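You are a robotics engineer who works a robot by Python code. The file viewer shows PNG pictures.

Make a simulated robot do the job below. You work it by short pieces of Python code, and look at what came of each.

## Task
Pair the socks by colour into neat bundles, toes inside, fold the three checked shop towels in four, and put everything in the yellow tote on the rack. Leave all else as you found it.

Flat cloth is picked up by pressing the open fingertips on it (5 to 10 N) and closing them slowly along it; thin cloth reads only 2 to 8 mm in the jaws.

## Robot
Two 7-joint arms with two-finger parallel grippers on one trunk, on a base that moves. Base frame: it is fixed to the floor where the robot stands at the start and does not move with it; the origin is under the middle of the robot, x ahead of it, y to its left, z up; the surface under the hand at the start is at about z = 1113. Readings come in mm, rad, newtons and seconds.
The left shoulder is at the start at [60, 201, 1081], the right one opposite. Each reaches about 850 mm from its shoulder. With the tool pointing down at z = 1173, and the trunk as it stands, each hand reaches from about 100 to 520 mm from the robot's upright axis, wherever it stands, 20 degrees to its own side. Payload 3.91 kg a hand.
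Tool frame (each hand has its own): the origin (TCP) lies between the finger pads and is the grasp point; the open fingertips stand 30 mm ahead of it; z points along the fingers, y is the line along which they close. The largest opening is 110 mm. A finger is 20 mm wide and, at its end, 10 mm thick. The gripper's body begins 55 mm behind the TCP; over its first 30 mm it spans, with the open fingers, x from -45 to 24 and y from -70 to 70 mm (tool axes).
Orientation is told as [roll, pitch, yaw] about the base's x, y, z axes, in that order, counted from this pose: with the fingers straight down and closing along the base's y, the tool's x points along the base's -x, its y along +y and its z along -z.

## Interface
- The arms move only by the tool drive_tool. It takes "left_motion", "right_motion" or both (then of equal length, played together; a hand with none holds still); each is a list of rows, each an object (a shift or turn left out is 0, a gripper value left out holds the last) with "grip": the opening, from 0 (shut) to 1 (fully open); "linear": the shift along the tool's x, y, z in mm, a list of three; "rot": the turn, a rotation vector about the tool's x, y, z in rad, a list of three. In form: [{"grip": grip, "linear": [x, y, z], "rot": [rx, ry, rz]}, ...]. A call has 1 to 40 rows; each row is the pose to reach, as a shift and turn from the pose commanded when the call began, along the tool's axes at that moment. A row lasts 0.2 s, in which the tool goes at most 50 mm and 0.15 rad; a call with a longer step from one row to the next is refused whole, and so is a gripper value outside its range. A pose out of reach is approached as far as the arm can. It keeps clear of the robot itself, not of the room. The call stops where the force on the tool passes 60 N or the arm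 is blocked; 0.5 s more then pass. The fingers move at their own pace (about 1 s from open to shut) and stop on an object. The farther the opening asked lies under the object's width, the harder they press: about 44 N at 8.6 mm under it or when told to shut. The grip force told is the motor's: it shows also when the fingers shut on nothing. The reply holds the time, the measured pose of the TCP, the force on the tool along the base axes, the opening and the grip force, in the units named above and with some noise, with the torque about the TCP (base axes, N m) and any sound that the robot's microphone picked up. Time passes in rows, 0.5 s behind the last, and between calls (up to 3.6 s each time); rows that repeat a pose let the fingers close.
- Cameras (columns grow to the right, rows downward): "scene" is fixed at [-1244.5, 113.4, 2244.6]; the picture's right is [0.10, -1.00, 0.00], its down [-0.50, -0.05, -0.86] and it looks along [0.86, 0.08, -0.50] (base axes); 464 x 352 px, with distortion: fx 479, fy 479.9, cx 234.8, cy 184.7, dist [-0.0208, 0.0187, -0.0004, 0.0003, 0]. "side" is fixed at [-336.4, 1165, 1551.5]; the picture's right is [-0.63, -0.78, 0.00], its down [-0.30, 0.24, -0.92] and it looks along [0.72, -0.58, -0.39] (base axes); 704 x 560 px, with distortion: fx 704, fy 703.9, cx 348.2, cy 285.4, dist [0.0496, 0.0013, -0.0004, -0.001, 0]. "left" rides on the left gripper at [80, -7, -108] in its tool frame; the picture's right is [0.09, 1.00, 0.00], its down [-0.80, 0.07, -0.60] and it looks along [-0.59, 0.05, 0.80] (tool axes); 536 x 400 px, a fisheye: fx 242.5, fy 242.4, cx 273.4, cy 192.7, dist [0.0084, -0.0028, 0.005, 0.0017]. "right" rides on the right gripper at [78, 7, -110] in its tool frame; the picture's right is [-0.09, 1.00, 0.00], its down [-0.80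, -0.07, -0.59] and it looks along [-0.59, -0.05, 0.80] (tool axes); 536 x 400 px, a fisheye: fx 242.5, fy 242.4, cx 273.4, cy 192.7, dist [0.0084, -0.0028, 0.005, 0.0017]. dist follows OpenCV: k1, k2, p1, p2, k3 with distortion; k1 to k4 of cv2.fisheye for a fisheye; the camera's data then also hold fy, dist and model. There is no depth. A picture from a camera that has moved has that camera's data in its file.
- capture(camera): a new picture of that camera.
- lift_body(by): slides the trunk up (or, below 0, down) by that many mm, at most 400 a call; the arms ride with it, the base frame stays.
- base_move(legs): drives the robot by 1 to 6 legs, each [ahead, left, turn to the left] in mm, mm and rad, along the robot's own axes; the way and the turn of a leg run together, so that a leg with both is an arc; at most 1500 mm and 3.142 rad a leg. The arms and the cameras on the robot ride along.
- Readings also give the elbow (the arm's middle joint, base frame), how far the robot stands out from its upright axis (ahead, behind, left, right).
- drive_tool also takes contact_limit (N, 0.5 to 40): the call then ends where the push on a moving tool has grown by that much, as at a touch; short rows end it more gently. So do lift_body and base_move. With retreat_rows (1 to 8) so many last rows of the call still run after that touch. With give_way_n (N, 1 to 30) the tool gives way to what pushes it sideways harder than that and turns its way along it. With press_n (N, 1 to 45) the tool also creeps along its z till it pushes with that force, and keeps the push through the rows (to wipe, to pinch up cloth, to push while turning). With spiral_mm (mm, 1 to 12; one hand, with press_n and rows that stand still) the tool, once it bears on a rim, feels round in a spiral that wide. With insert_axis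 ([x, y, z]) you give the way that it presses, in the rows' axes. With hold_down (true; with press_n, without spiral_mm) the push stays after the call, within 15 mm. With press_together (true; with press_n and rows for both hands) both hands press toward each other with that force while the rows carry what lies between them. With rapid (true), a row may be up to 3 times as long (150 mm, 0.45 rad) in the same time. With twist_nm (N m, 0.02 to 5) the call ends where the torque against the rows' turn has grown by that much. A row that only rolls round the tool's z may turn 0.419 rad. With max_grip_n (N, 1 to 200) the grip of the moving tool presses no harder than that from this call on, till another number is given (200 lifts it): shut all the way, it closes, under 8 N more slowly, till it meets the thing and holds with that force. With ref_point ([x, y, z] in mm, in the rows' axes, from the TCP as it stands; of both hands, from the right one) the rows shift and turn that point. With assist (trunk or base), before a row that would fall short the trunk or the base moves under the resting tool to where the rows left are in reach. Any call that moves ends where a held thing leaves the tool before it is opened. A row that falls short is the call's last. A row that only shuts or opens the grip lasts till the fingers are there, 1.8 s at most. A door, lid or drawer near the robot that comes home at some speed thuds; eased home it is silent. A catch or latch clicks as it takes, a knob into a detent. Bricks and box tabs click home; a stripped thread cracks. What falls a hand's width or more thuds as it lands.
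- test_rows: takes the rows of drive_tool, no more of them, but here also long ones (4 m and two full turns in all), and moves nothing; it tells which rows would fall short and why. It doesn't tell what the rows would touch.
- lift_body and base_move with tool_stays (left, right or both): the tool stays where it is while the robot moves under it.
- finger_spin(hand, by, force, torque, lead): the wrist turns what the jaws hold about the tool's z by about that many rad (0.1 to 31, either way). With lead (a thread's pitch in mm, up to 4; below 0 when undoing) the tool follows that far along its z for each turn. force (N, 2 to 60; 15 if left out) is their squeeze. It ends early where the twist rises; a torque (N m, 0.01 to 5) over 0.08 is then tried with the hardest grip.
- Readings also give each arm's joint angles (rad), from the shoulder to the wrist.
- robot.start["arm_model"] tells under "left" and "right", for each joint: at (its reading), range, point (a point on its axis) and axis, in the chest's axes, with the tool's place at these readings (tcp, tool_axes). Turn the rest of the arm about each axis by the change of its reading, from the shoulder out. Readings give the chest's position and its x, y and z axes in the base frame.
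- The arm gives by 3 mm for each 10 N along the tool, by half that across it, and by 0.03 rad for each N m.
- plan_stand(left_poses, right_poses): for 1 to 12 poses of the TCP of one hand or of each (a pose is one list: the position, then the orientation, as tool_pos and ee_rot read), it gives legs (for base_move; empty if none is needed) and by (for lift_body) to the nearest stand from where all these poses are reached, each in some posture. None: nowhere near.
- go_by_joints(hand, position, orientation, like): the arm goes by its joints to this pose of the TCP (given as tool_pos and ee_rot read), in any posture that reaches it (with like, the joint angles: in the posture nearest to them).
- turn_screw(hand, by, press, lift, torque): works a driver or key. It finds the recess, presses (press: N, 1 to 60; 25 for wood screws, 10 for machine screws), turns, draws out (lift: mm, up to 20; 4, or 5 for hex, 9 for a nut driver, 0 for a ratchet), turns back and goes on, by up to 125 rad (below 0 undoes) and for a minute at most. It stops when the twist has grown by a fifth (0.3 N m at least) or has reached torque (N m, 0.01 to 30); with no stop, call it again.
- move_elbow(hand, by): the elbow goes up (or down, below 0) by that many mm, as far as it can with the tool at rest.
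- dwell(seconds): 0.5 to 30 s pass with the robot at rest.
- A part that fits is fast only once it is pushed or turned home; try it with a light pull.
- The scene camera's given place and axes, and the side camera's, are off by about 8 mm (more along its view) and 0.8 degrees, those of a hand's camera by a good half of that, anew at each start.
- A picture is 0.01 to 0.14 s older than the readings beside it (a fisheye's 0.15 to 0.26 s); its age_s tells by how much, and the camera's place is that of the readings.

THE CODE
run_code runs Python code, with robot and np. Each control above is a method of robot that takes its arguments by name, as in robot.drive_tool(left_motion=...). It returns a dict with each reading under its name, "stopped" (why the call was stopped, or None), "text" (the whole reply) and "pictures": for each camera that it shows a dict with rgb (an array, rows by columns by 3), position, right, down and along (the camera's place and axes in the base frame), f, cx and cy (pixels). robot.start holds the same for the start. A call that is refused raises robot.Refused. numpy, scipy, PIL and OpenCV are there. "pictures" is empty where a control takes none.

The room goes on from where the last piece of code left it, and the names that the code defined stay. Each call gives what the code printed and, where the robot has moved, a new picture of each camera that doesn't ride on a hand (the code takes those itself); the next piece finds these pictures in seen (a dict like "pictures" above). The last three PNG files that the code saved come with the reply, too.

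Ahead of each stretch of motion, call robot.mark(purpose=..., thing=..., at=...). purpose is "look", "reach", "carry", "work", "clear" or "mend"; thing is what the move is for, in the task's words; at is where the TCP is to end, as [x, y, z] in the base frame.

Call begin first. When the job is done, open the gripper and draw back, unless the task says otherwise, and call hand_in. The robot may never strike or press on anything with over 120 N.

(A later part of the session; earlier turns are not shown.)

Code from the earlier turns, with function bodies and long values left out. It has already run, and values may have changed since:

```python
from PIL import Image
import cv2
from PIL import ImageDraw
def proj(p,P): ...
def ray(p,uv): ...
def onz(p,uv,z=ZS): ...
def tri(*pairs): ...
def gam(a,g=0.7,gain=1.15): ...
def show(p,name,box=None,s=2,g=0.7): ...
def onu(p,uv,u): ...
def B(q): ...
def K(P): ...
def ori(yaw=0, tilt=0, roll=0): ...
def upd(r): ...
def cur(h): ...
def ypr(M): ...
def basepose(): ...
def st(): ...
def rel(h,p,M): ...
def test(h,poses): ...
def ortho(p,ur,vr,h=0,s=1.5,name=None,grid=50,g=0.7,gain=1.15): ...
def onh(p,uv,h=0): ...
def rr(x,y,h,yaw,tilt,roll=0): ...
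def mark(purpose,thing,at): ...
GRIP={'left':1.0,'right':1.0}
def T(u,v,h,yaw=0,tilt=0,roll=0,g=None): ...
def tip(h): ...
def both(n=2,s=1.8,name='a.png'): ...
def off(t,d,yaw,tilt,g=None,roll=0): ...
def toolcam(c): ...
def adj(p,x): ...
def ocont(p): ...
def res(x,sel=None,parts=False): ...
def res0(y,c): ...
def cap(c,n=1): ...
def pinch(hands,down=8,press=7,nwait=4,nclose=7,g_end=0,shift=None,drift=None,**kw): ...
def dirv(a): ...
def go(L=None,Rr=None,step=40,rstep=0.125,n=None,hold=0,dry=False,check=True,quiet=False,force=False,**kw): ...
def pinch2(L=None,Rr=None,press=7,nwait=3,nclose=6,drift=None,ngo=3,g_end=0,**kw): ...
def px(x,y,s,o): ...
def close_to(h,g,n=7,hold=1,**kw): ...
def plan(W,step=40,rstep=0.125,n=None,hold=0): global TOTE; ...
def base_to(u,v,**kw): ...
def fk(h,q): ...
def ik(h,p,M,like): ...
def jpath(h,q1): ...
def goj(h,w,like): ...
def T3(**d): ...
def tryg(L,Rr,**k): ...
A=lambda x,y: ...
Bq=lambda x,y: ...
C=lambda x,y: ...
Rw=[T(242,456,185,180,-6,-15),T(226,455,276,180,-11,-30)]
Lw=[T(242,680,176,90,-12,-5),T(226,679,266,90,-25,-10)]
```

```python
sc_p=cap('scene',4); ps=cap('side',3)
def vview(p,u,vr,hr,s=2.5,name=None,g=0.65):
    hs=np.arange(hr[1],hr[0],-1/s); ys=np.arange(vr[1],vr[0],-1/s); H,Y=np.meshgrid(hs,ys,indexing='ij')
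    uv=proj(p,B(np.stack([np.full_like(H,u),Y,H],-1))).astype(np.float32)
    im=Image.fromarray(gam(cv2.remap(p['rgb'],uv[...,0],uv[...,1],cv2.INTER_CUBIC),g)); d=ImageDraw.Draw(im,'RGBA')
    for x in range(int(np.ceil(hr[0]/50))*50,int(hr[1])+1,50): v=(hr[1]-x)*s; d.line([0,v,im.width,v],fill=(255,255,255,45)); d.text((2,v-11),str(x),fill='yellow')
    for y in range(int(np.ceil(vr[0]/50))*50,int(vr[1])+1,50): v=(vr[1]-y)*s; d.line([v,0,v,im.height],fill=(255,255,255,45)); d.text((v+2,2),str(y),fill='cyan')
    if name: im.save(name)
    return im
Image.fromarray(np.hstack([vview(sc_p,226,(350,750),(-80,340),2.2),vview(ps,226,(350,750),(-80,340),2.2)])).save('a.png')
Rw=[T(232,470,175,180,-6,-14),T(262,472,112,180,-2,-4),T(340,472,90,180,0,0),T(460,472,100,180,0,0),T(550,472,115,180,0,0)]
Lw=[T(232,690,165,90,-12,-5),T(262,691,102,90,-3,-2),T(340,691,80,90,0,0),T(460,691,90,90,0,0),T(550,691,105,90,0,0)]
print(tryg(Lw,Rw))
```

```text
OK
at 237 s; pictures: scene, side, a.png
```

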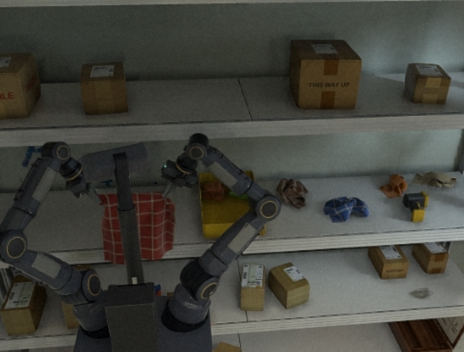

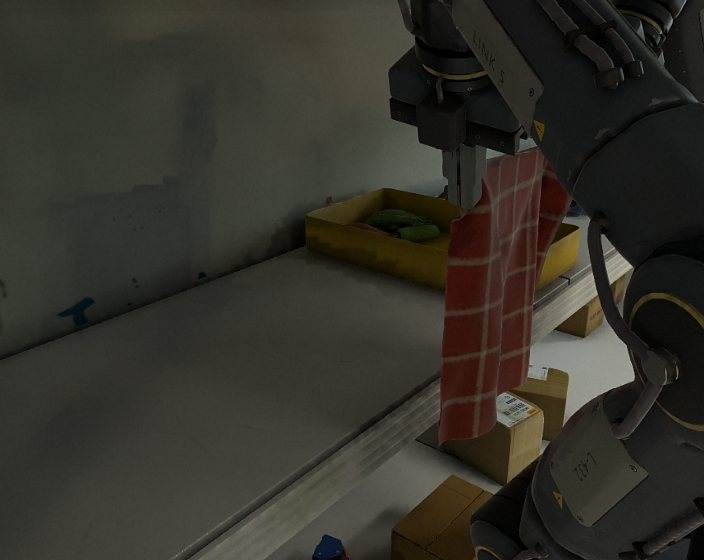

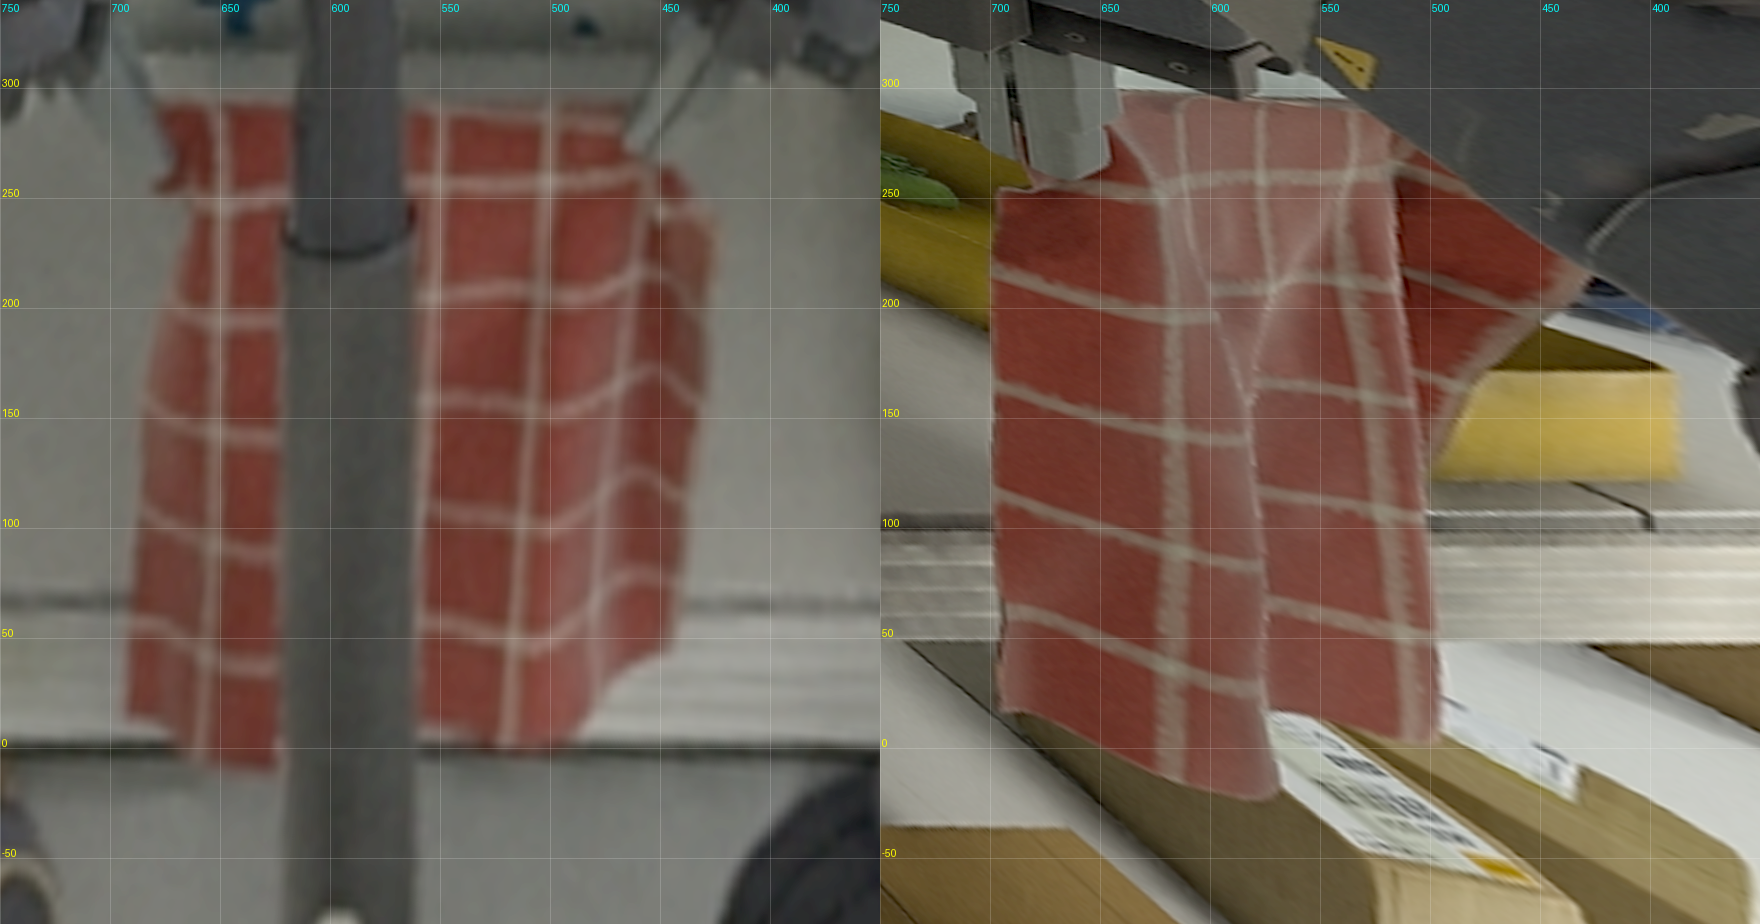

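```python
st()
both()
print(GRIP)
```

```text
left tcp [219.8 689.4 293.8] ytr [ 89.8 -25.1 -10.1] gap 1.8 gf 44.0 F [ 0.8 -6.2 -1. ] elbow [-49. 895. 307.] q [-0.28 -0.39  0.32  1.55  0.1   1.77  2.2 ]
right tcp [220.  440.9 302.7] ytr [180.  -11.2 -30.6] gap 1.8 gf 36.5 F [-1.3  4.9  2.4] elbow [168. 120. 253.] q [ 0.98  0.52  2.56  1.56 -0.47  1.81 -1.77]
base [ 1.33970e+01  5.52783e+02 -2.00000e-03] t 232.5 trunk [-583.0, 7.0] stopped None
{'left': 0.0, 'right': 0.0}
at 237 s; pictures: a.png
```

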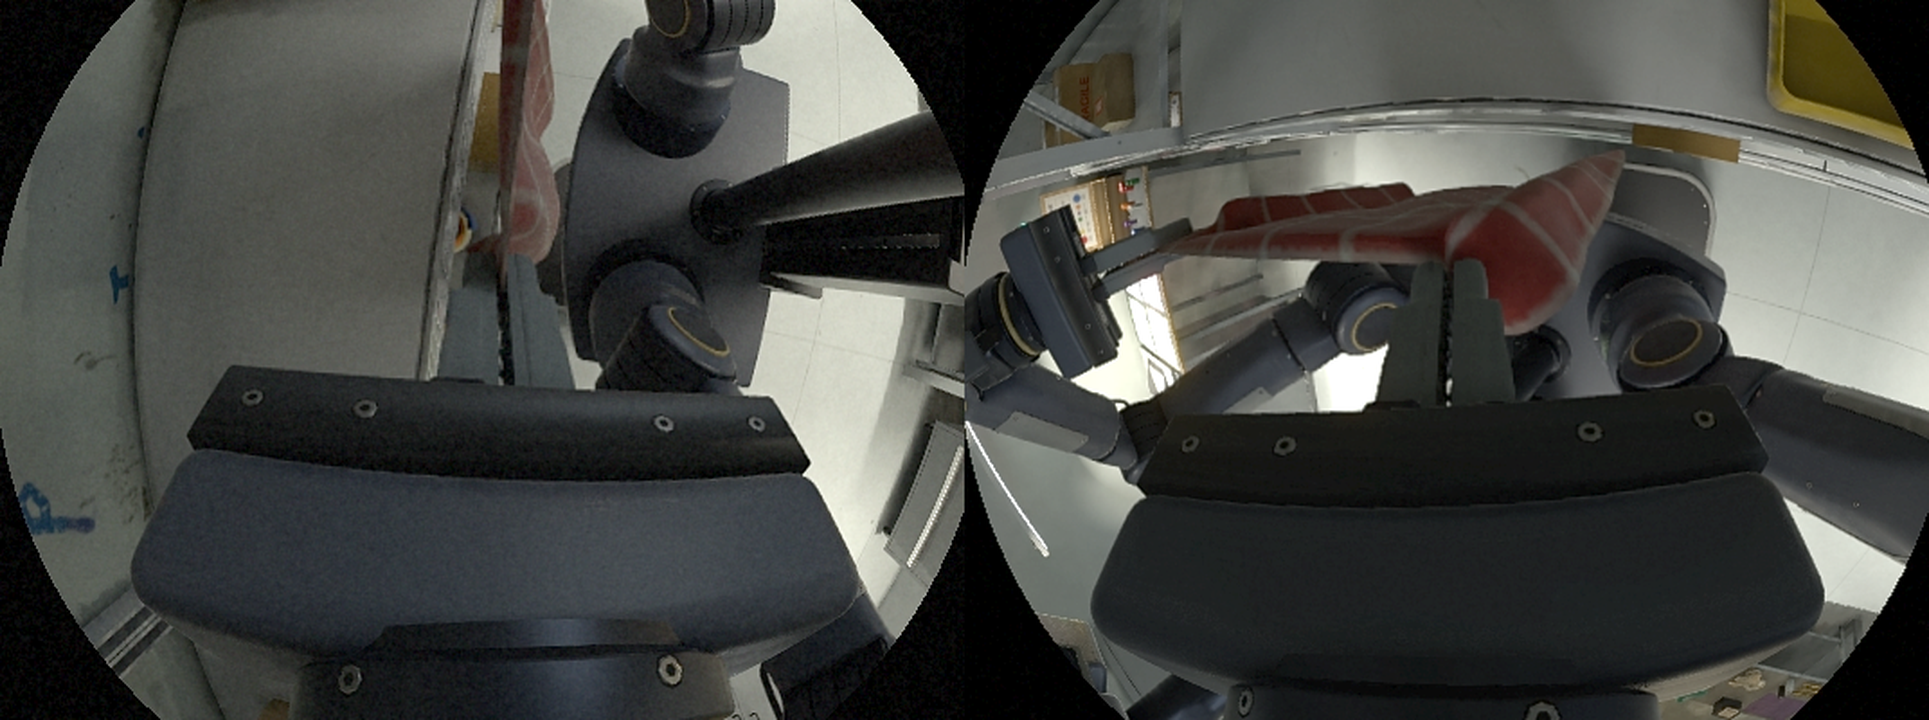

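```python
ps=cap('side',3); pc=cap('scene',3)
show(ps,'a.png',None,2); show(pc,'b.png',None,3)
print(tryg(Lw,Rw))
```

```text
OK
at 237 s; pictures: scene, side, a.png, b.png
```

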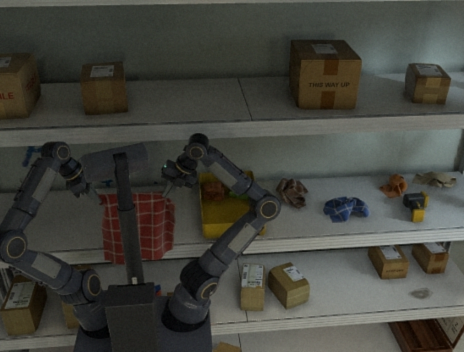

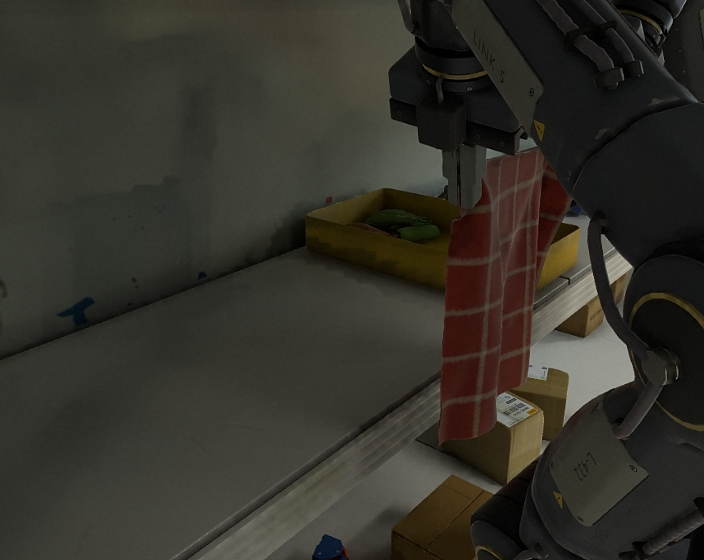

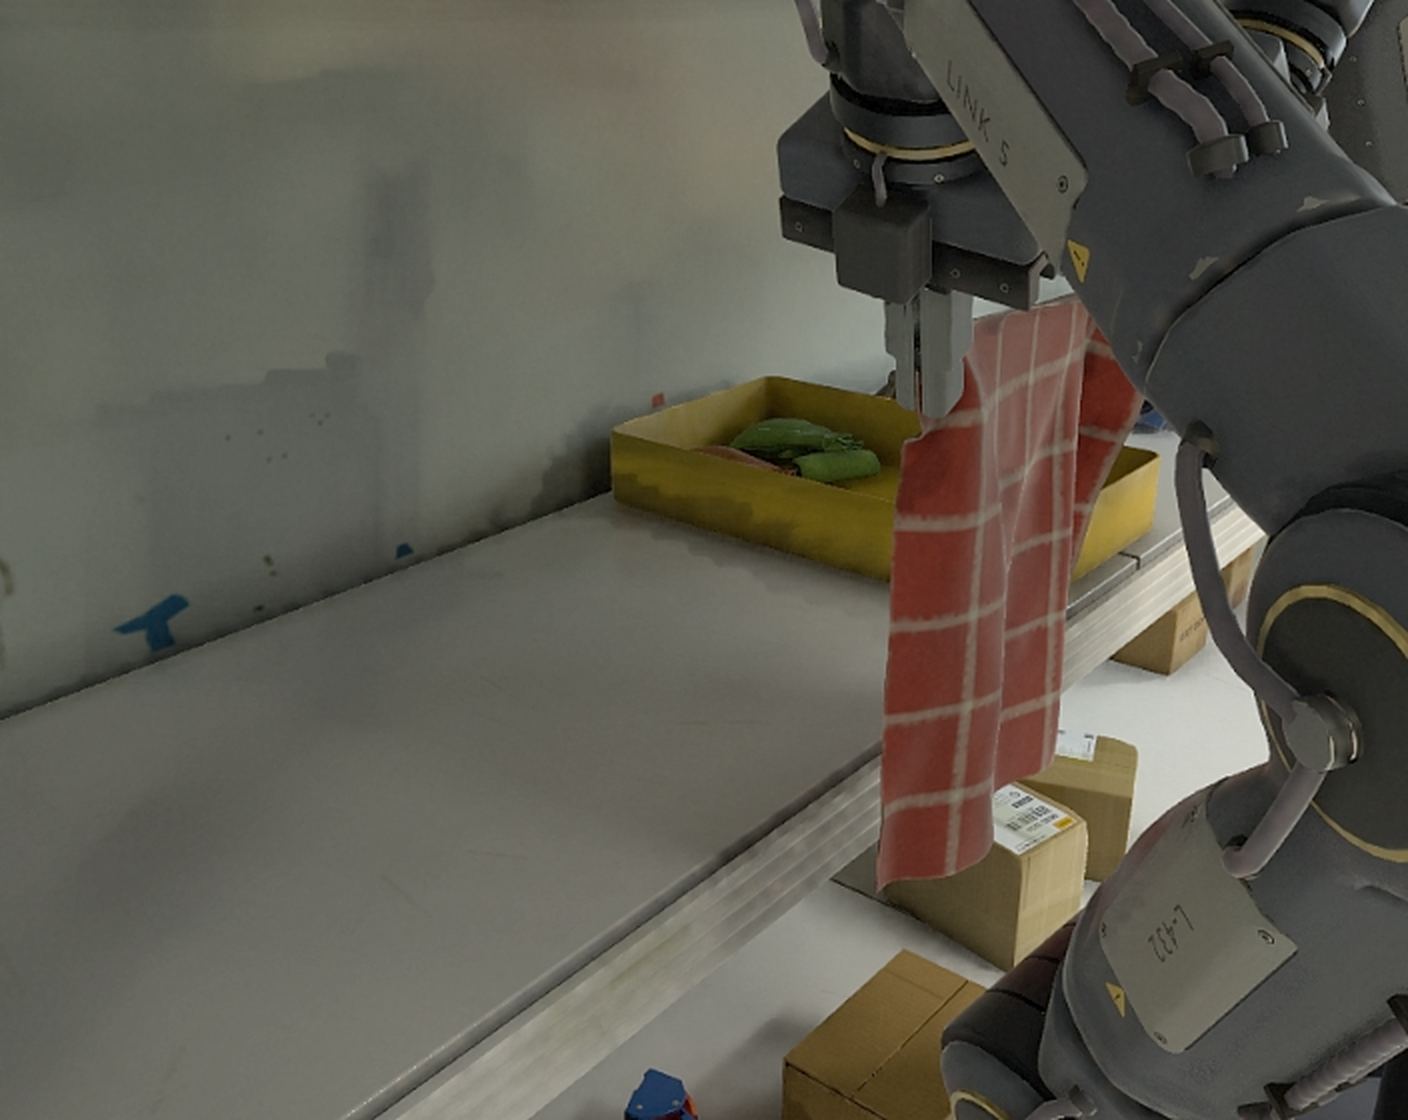

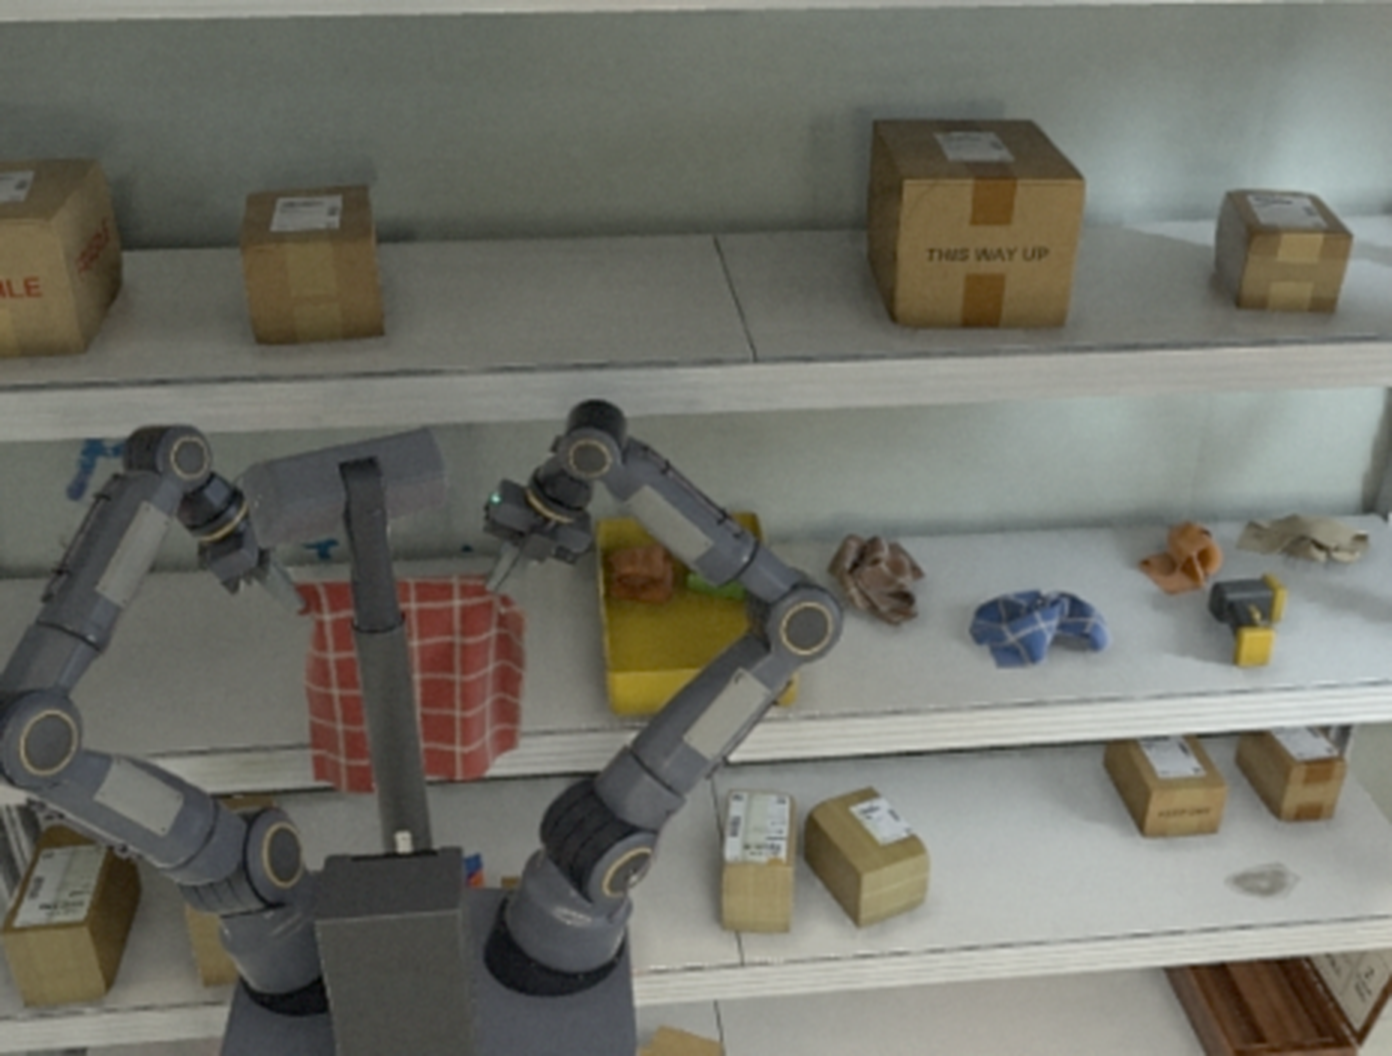

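```python
mark('work','red checked towel',(550,580,140))
r=go(Lw,Rw,step=35)
P=both()
```

```text
left tcp [552.1 693.6 133.4] ytr [90.2  0.2 -0.1] gap 1.8 gf 43.7 F [-0.  -0.5 -0.5] elbow [264. 814. 301.] q [-0.2   0.6   0.26  1.   -0.48  1.7   1.98]
right tcp [552.5 469.7 142.6] ytr [-179.9    0.2    0.5] gap 1.8 gf 36.8 F [-0.7 -0.7  2.2] elbow [324. 283. 243.] q [-0.04  0.84  1.    0.89 -0.96  1.92 -2.45]
base [ 1.33970e+01  5.52783e+02 -2.00000e-03] t 241.1 trunk [-583.0, 7.0] stopped None
at 241 s; pictures: scene, side, a.png
```

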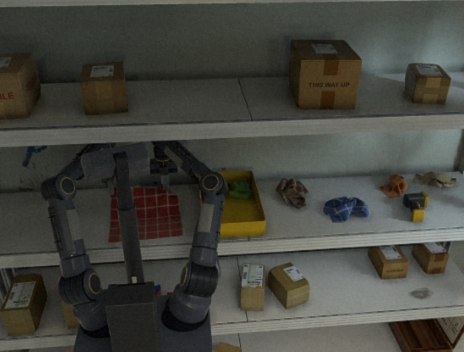

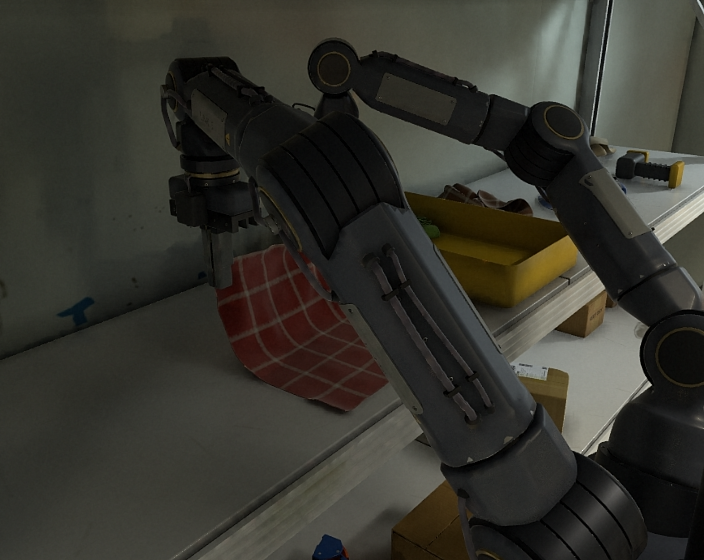

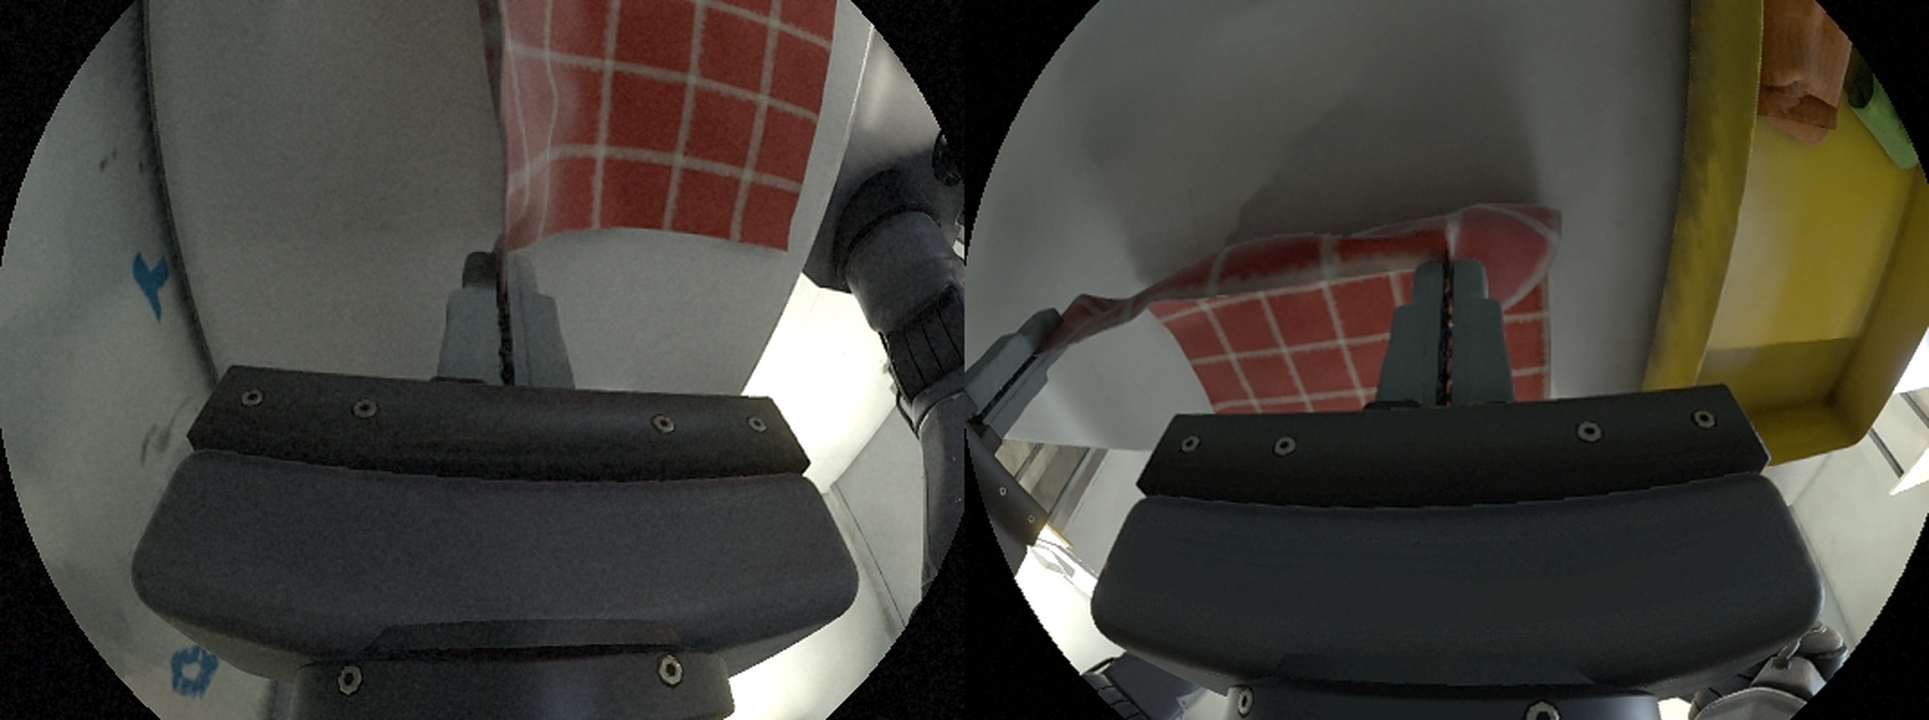

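```python
pl=cap('left',3); pr=cap('right',3); ps=cap('side',3); pc=cap('scene',4)
a=ortho(pl,(280,640),(360,780),h=1,s=2); b=ortho(pr,(280,640),(360,780),h=1,s=2)
im=Image.new('RGB',(a.width*2,a.height)); im.paste(a,(0,0)); im.paste(b,(a.width,0)); im.save('a.png')
a=ortho(ps,(280,640),(360,780),h=1,s=2); b=ortho(pc,(280,640),(360,780),h=1,s=2)
im=Image.new('RGB',(a.width*2,a.height)); im.paste(a,(0,0)); im.paste(b,(a.width,0)); im.save('b.png')
show(ps,'c.png',(180,200,420,430),5)
```

```text
at 241 s; pictures: a.png, b.png, c.png
```

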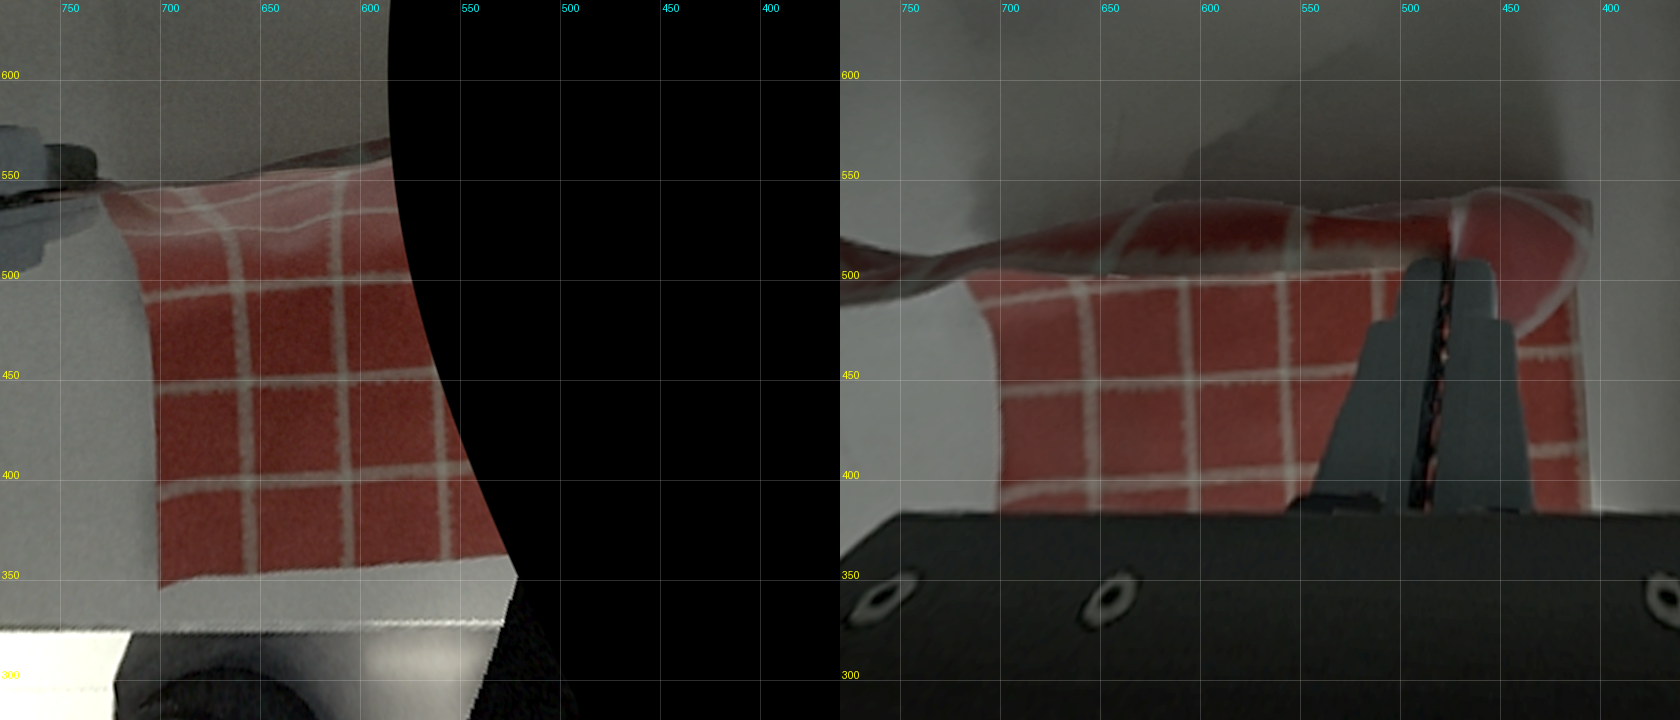

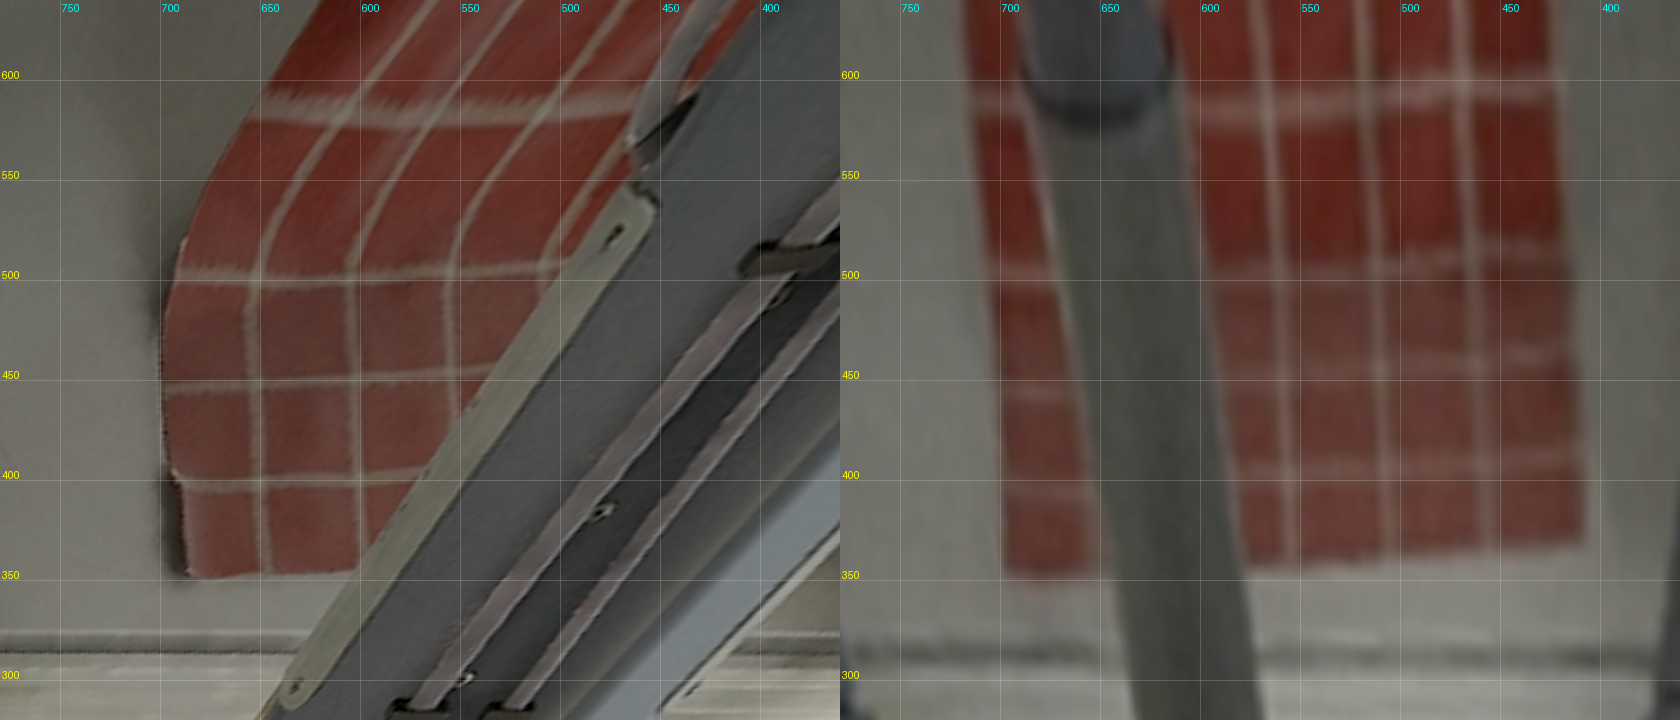

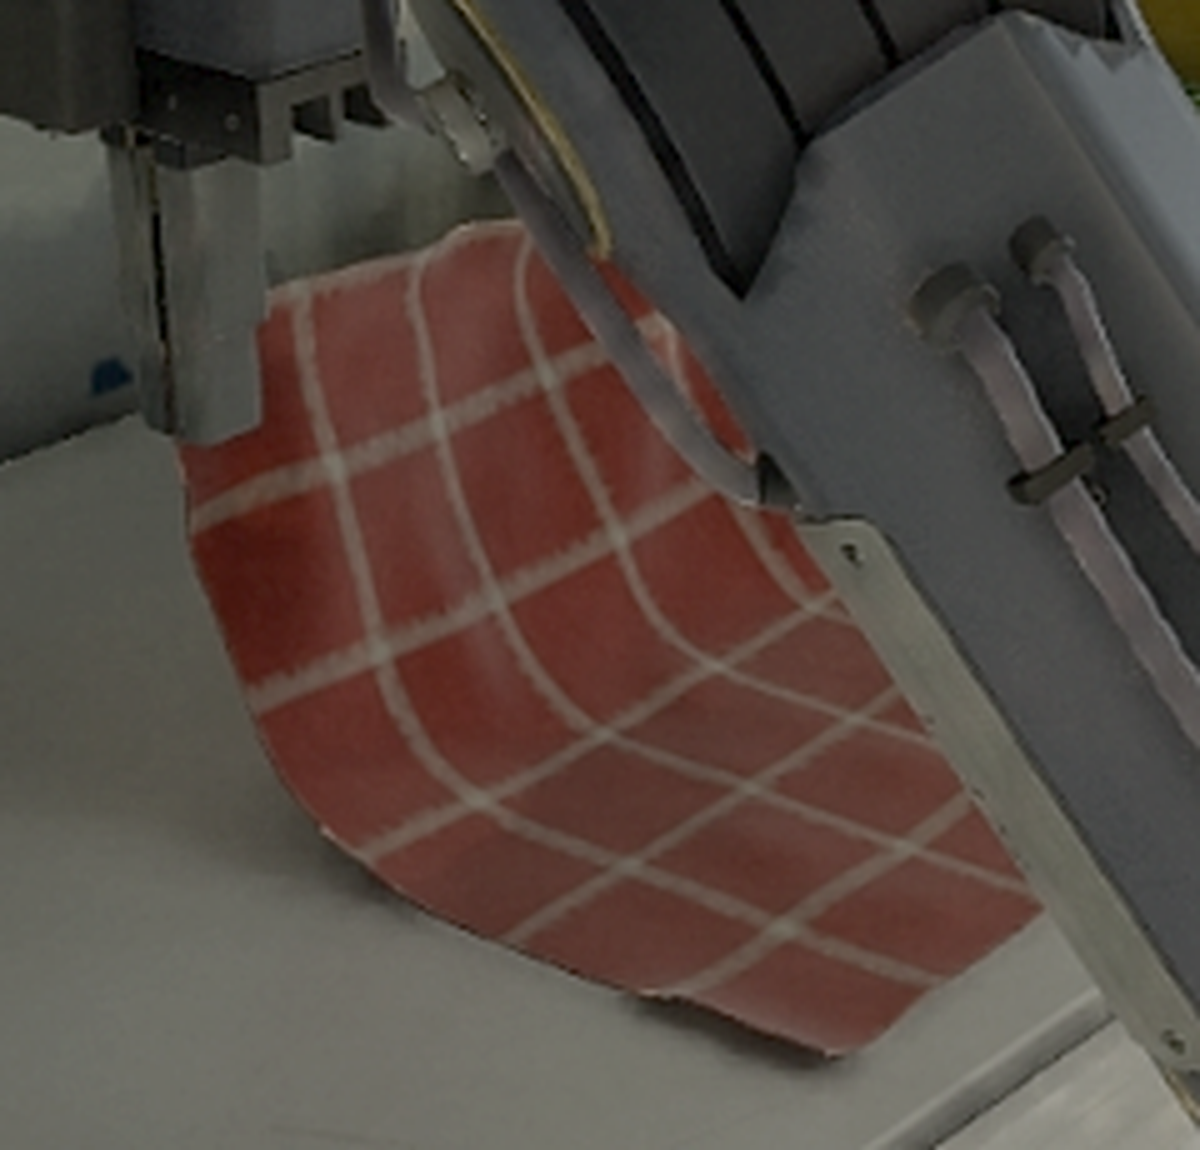

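```python
for rl in (-45,-35,-25):
    Lw=[T(510,693,108,90,0,rl*0.2),T(465,693,99,90,0,rl*0.5),T(420,693,67,90,0,rl*0.85),T(390,693,32,90,0,rl),T(378,693,12,90,0,rl)]
    Rw=[T(515,470,119,180,0,0),T(468,470,111,180,0,0),T(422,470,78,180,0,0),T(389,470,38,181,0,0),T(376,470,10,183,0,0)]
    print(rl,tryg(Lw,Rw), Lw[-1][1][:,2])
```

```text
-45 OK [ 7.07106781e-01 -1.11022302e-16 -7.07106781e-01]
-35 OK [ 5.73576436e-01 -5.55111512e-17 -8.19152044e-01]
-25 OK [ 4.22618262e-01 -5.55111512e-17 -9.06307787e-01]
at 241 s; pictures: scene, side
```

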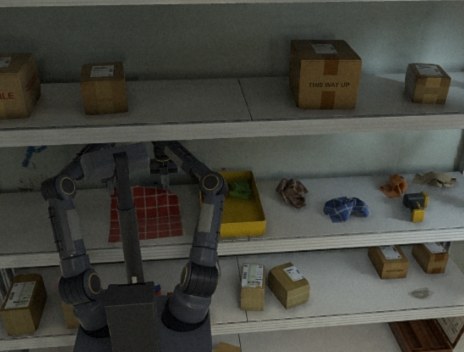

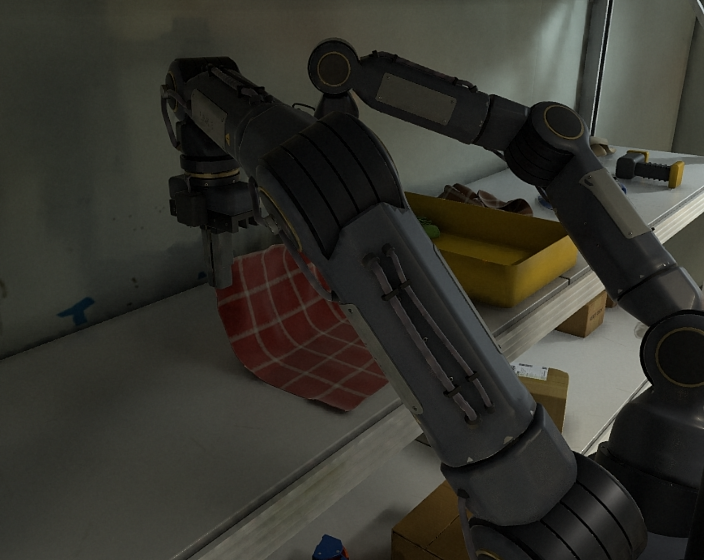

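```python
rl=-40
Lw=[T(510,693,108,90,0,rl*0.2),T(465,693,99,90,0,rl*0.5),T(422,693,68,90,0,rl*0.85),T(394,693,38,90,0,rl),T(382,693,20,90,0,rl)]
Rw=[T(515,470,119,180,0,0),T(468,470,111,180,0,0),T(424,470,79,180,0,0),T(393,470,44,181,0,0),T(380,470,20,183,0,0)]
mark('work','red checked towel',(375,580,40))
r=go(Lw,Rw,step=28)
P=both()
```

```text
left tcp [362.  693.4  42.7] ytr [ 89.7  -0.3 -39.9] gap 1.8 gf 43.9 F [ 0.2 -0.  -0.4] elbow [ 17. 881. 334.] q [-0.23 -0.18  0.37  2.39 -0.96  0.69  2.75]
right tcp [379.6 471.   48.9] ytr [-1.772e+02 -1.000e-01 -1.000e-01] gap 1.8 gf 37.0 F [-0.8 -0.7  2.5] elbow [218. 206. 296.] q [ 0.3   0.46  1.11  1.82 -0.65  1.44 -2.16]
base [ 1.33970e+01  5.52783e+02 -2.00000e-03] t 244.0 trunk [-583.0, 7.0] stopped None
at 244 s; pictures: scene, side, a.png
```

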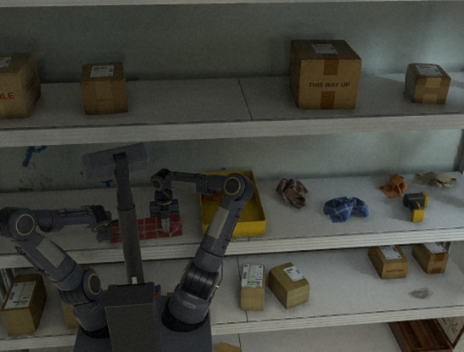

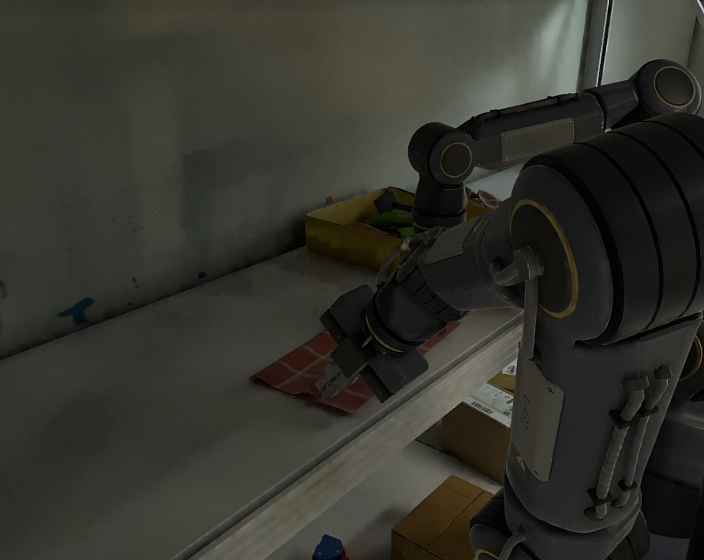

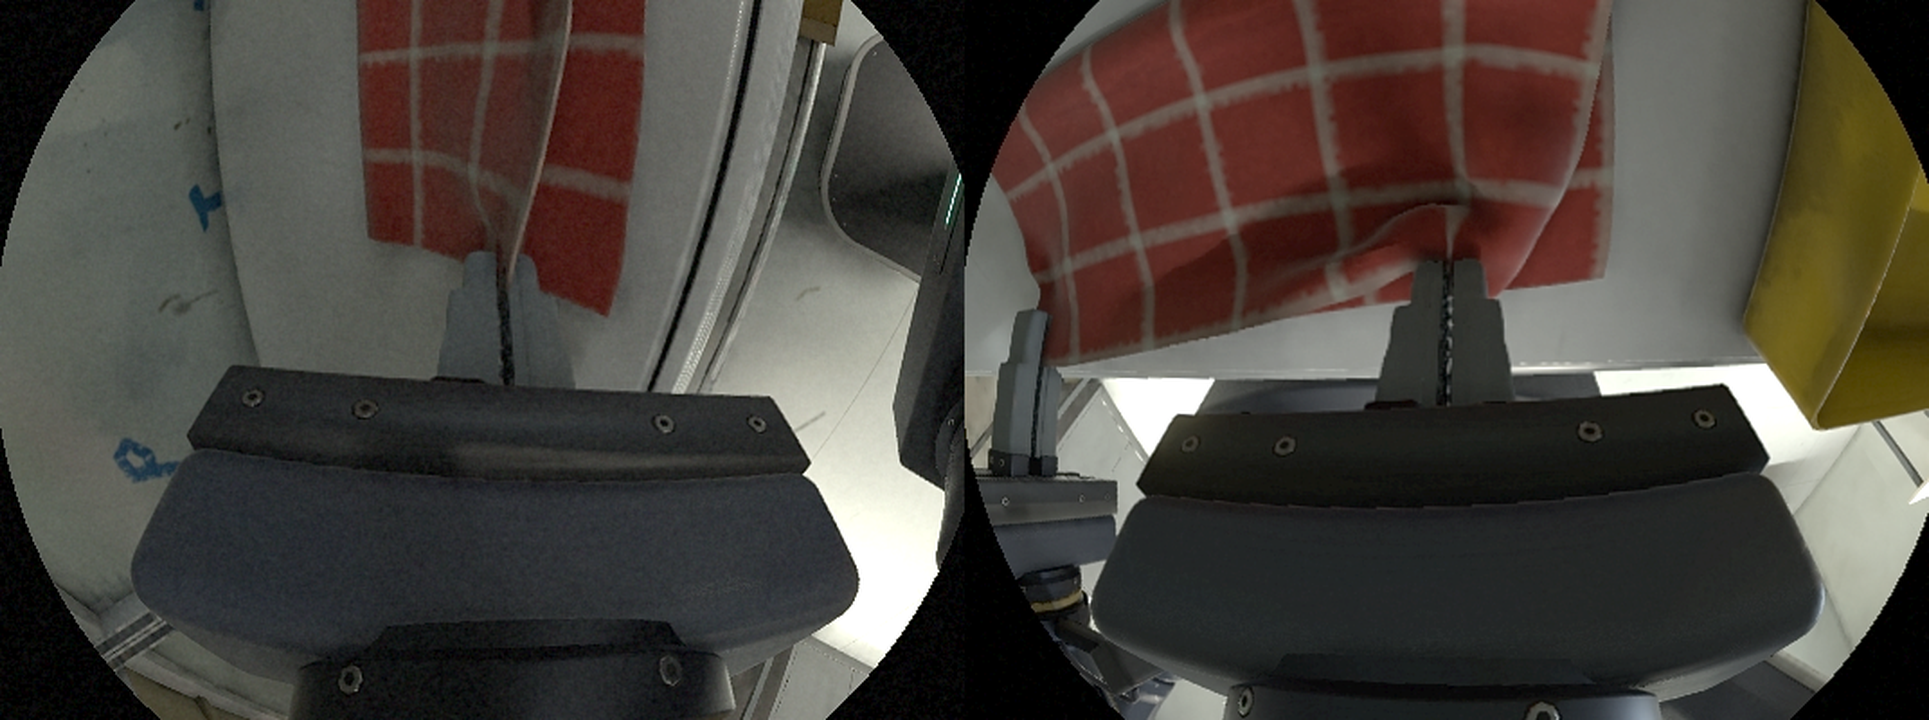

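```python
def duo(pa,pb,ur,vr,h,s,name):
    a=ortho(pa,ur,vr,h=h,s=s); b=ortho(pb,ur,vr,h=h,s=s)
    im=Image.new('RGB',(a.width*2,a.height)); im.paste(a,(0,0)); im.paste(b,(a.width,0)); im.save(name)
pl=cap('left',3); pr=cap('right',3); ps=cap('side',3); pc=cap('scene',4)
duo(pl,pr,(300,560),(370,750),3,2.5,'a.png')
show(pr,'b.png',(180,40,400,220),6)
show(ps,'c.png',(235,300,420,430),7)
```

```text
at 244 s; pictures: a.png, b.png, c.png
```

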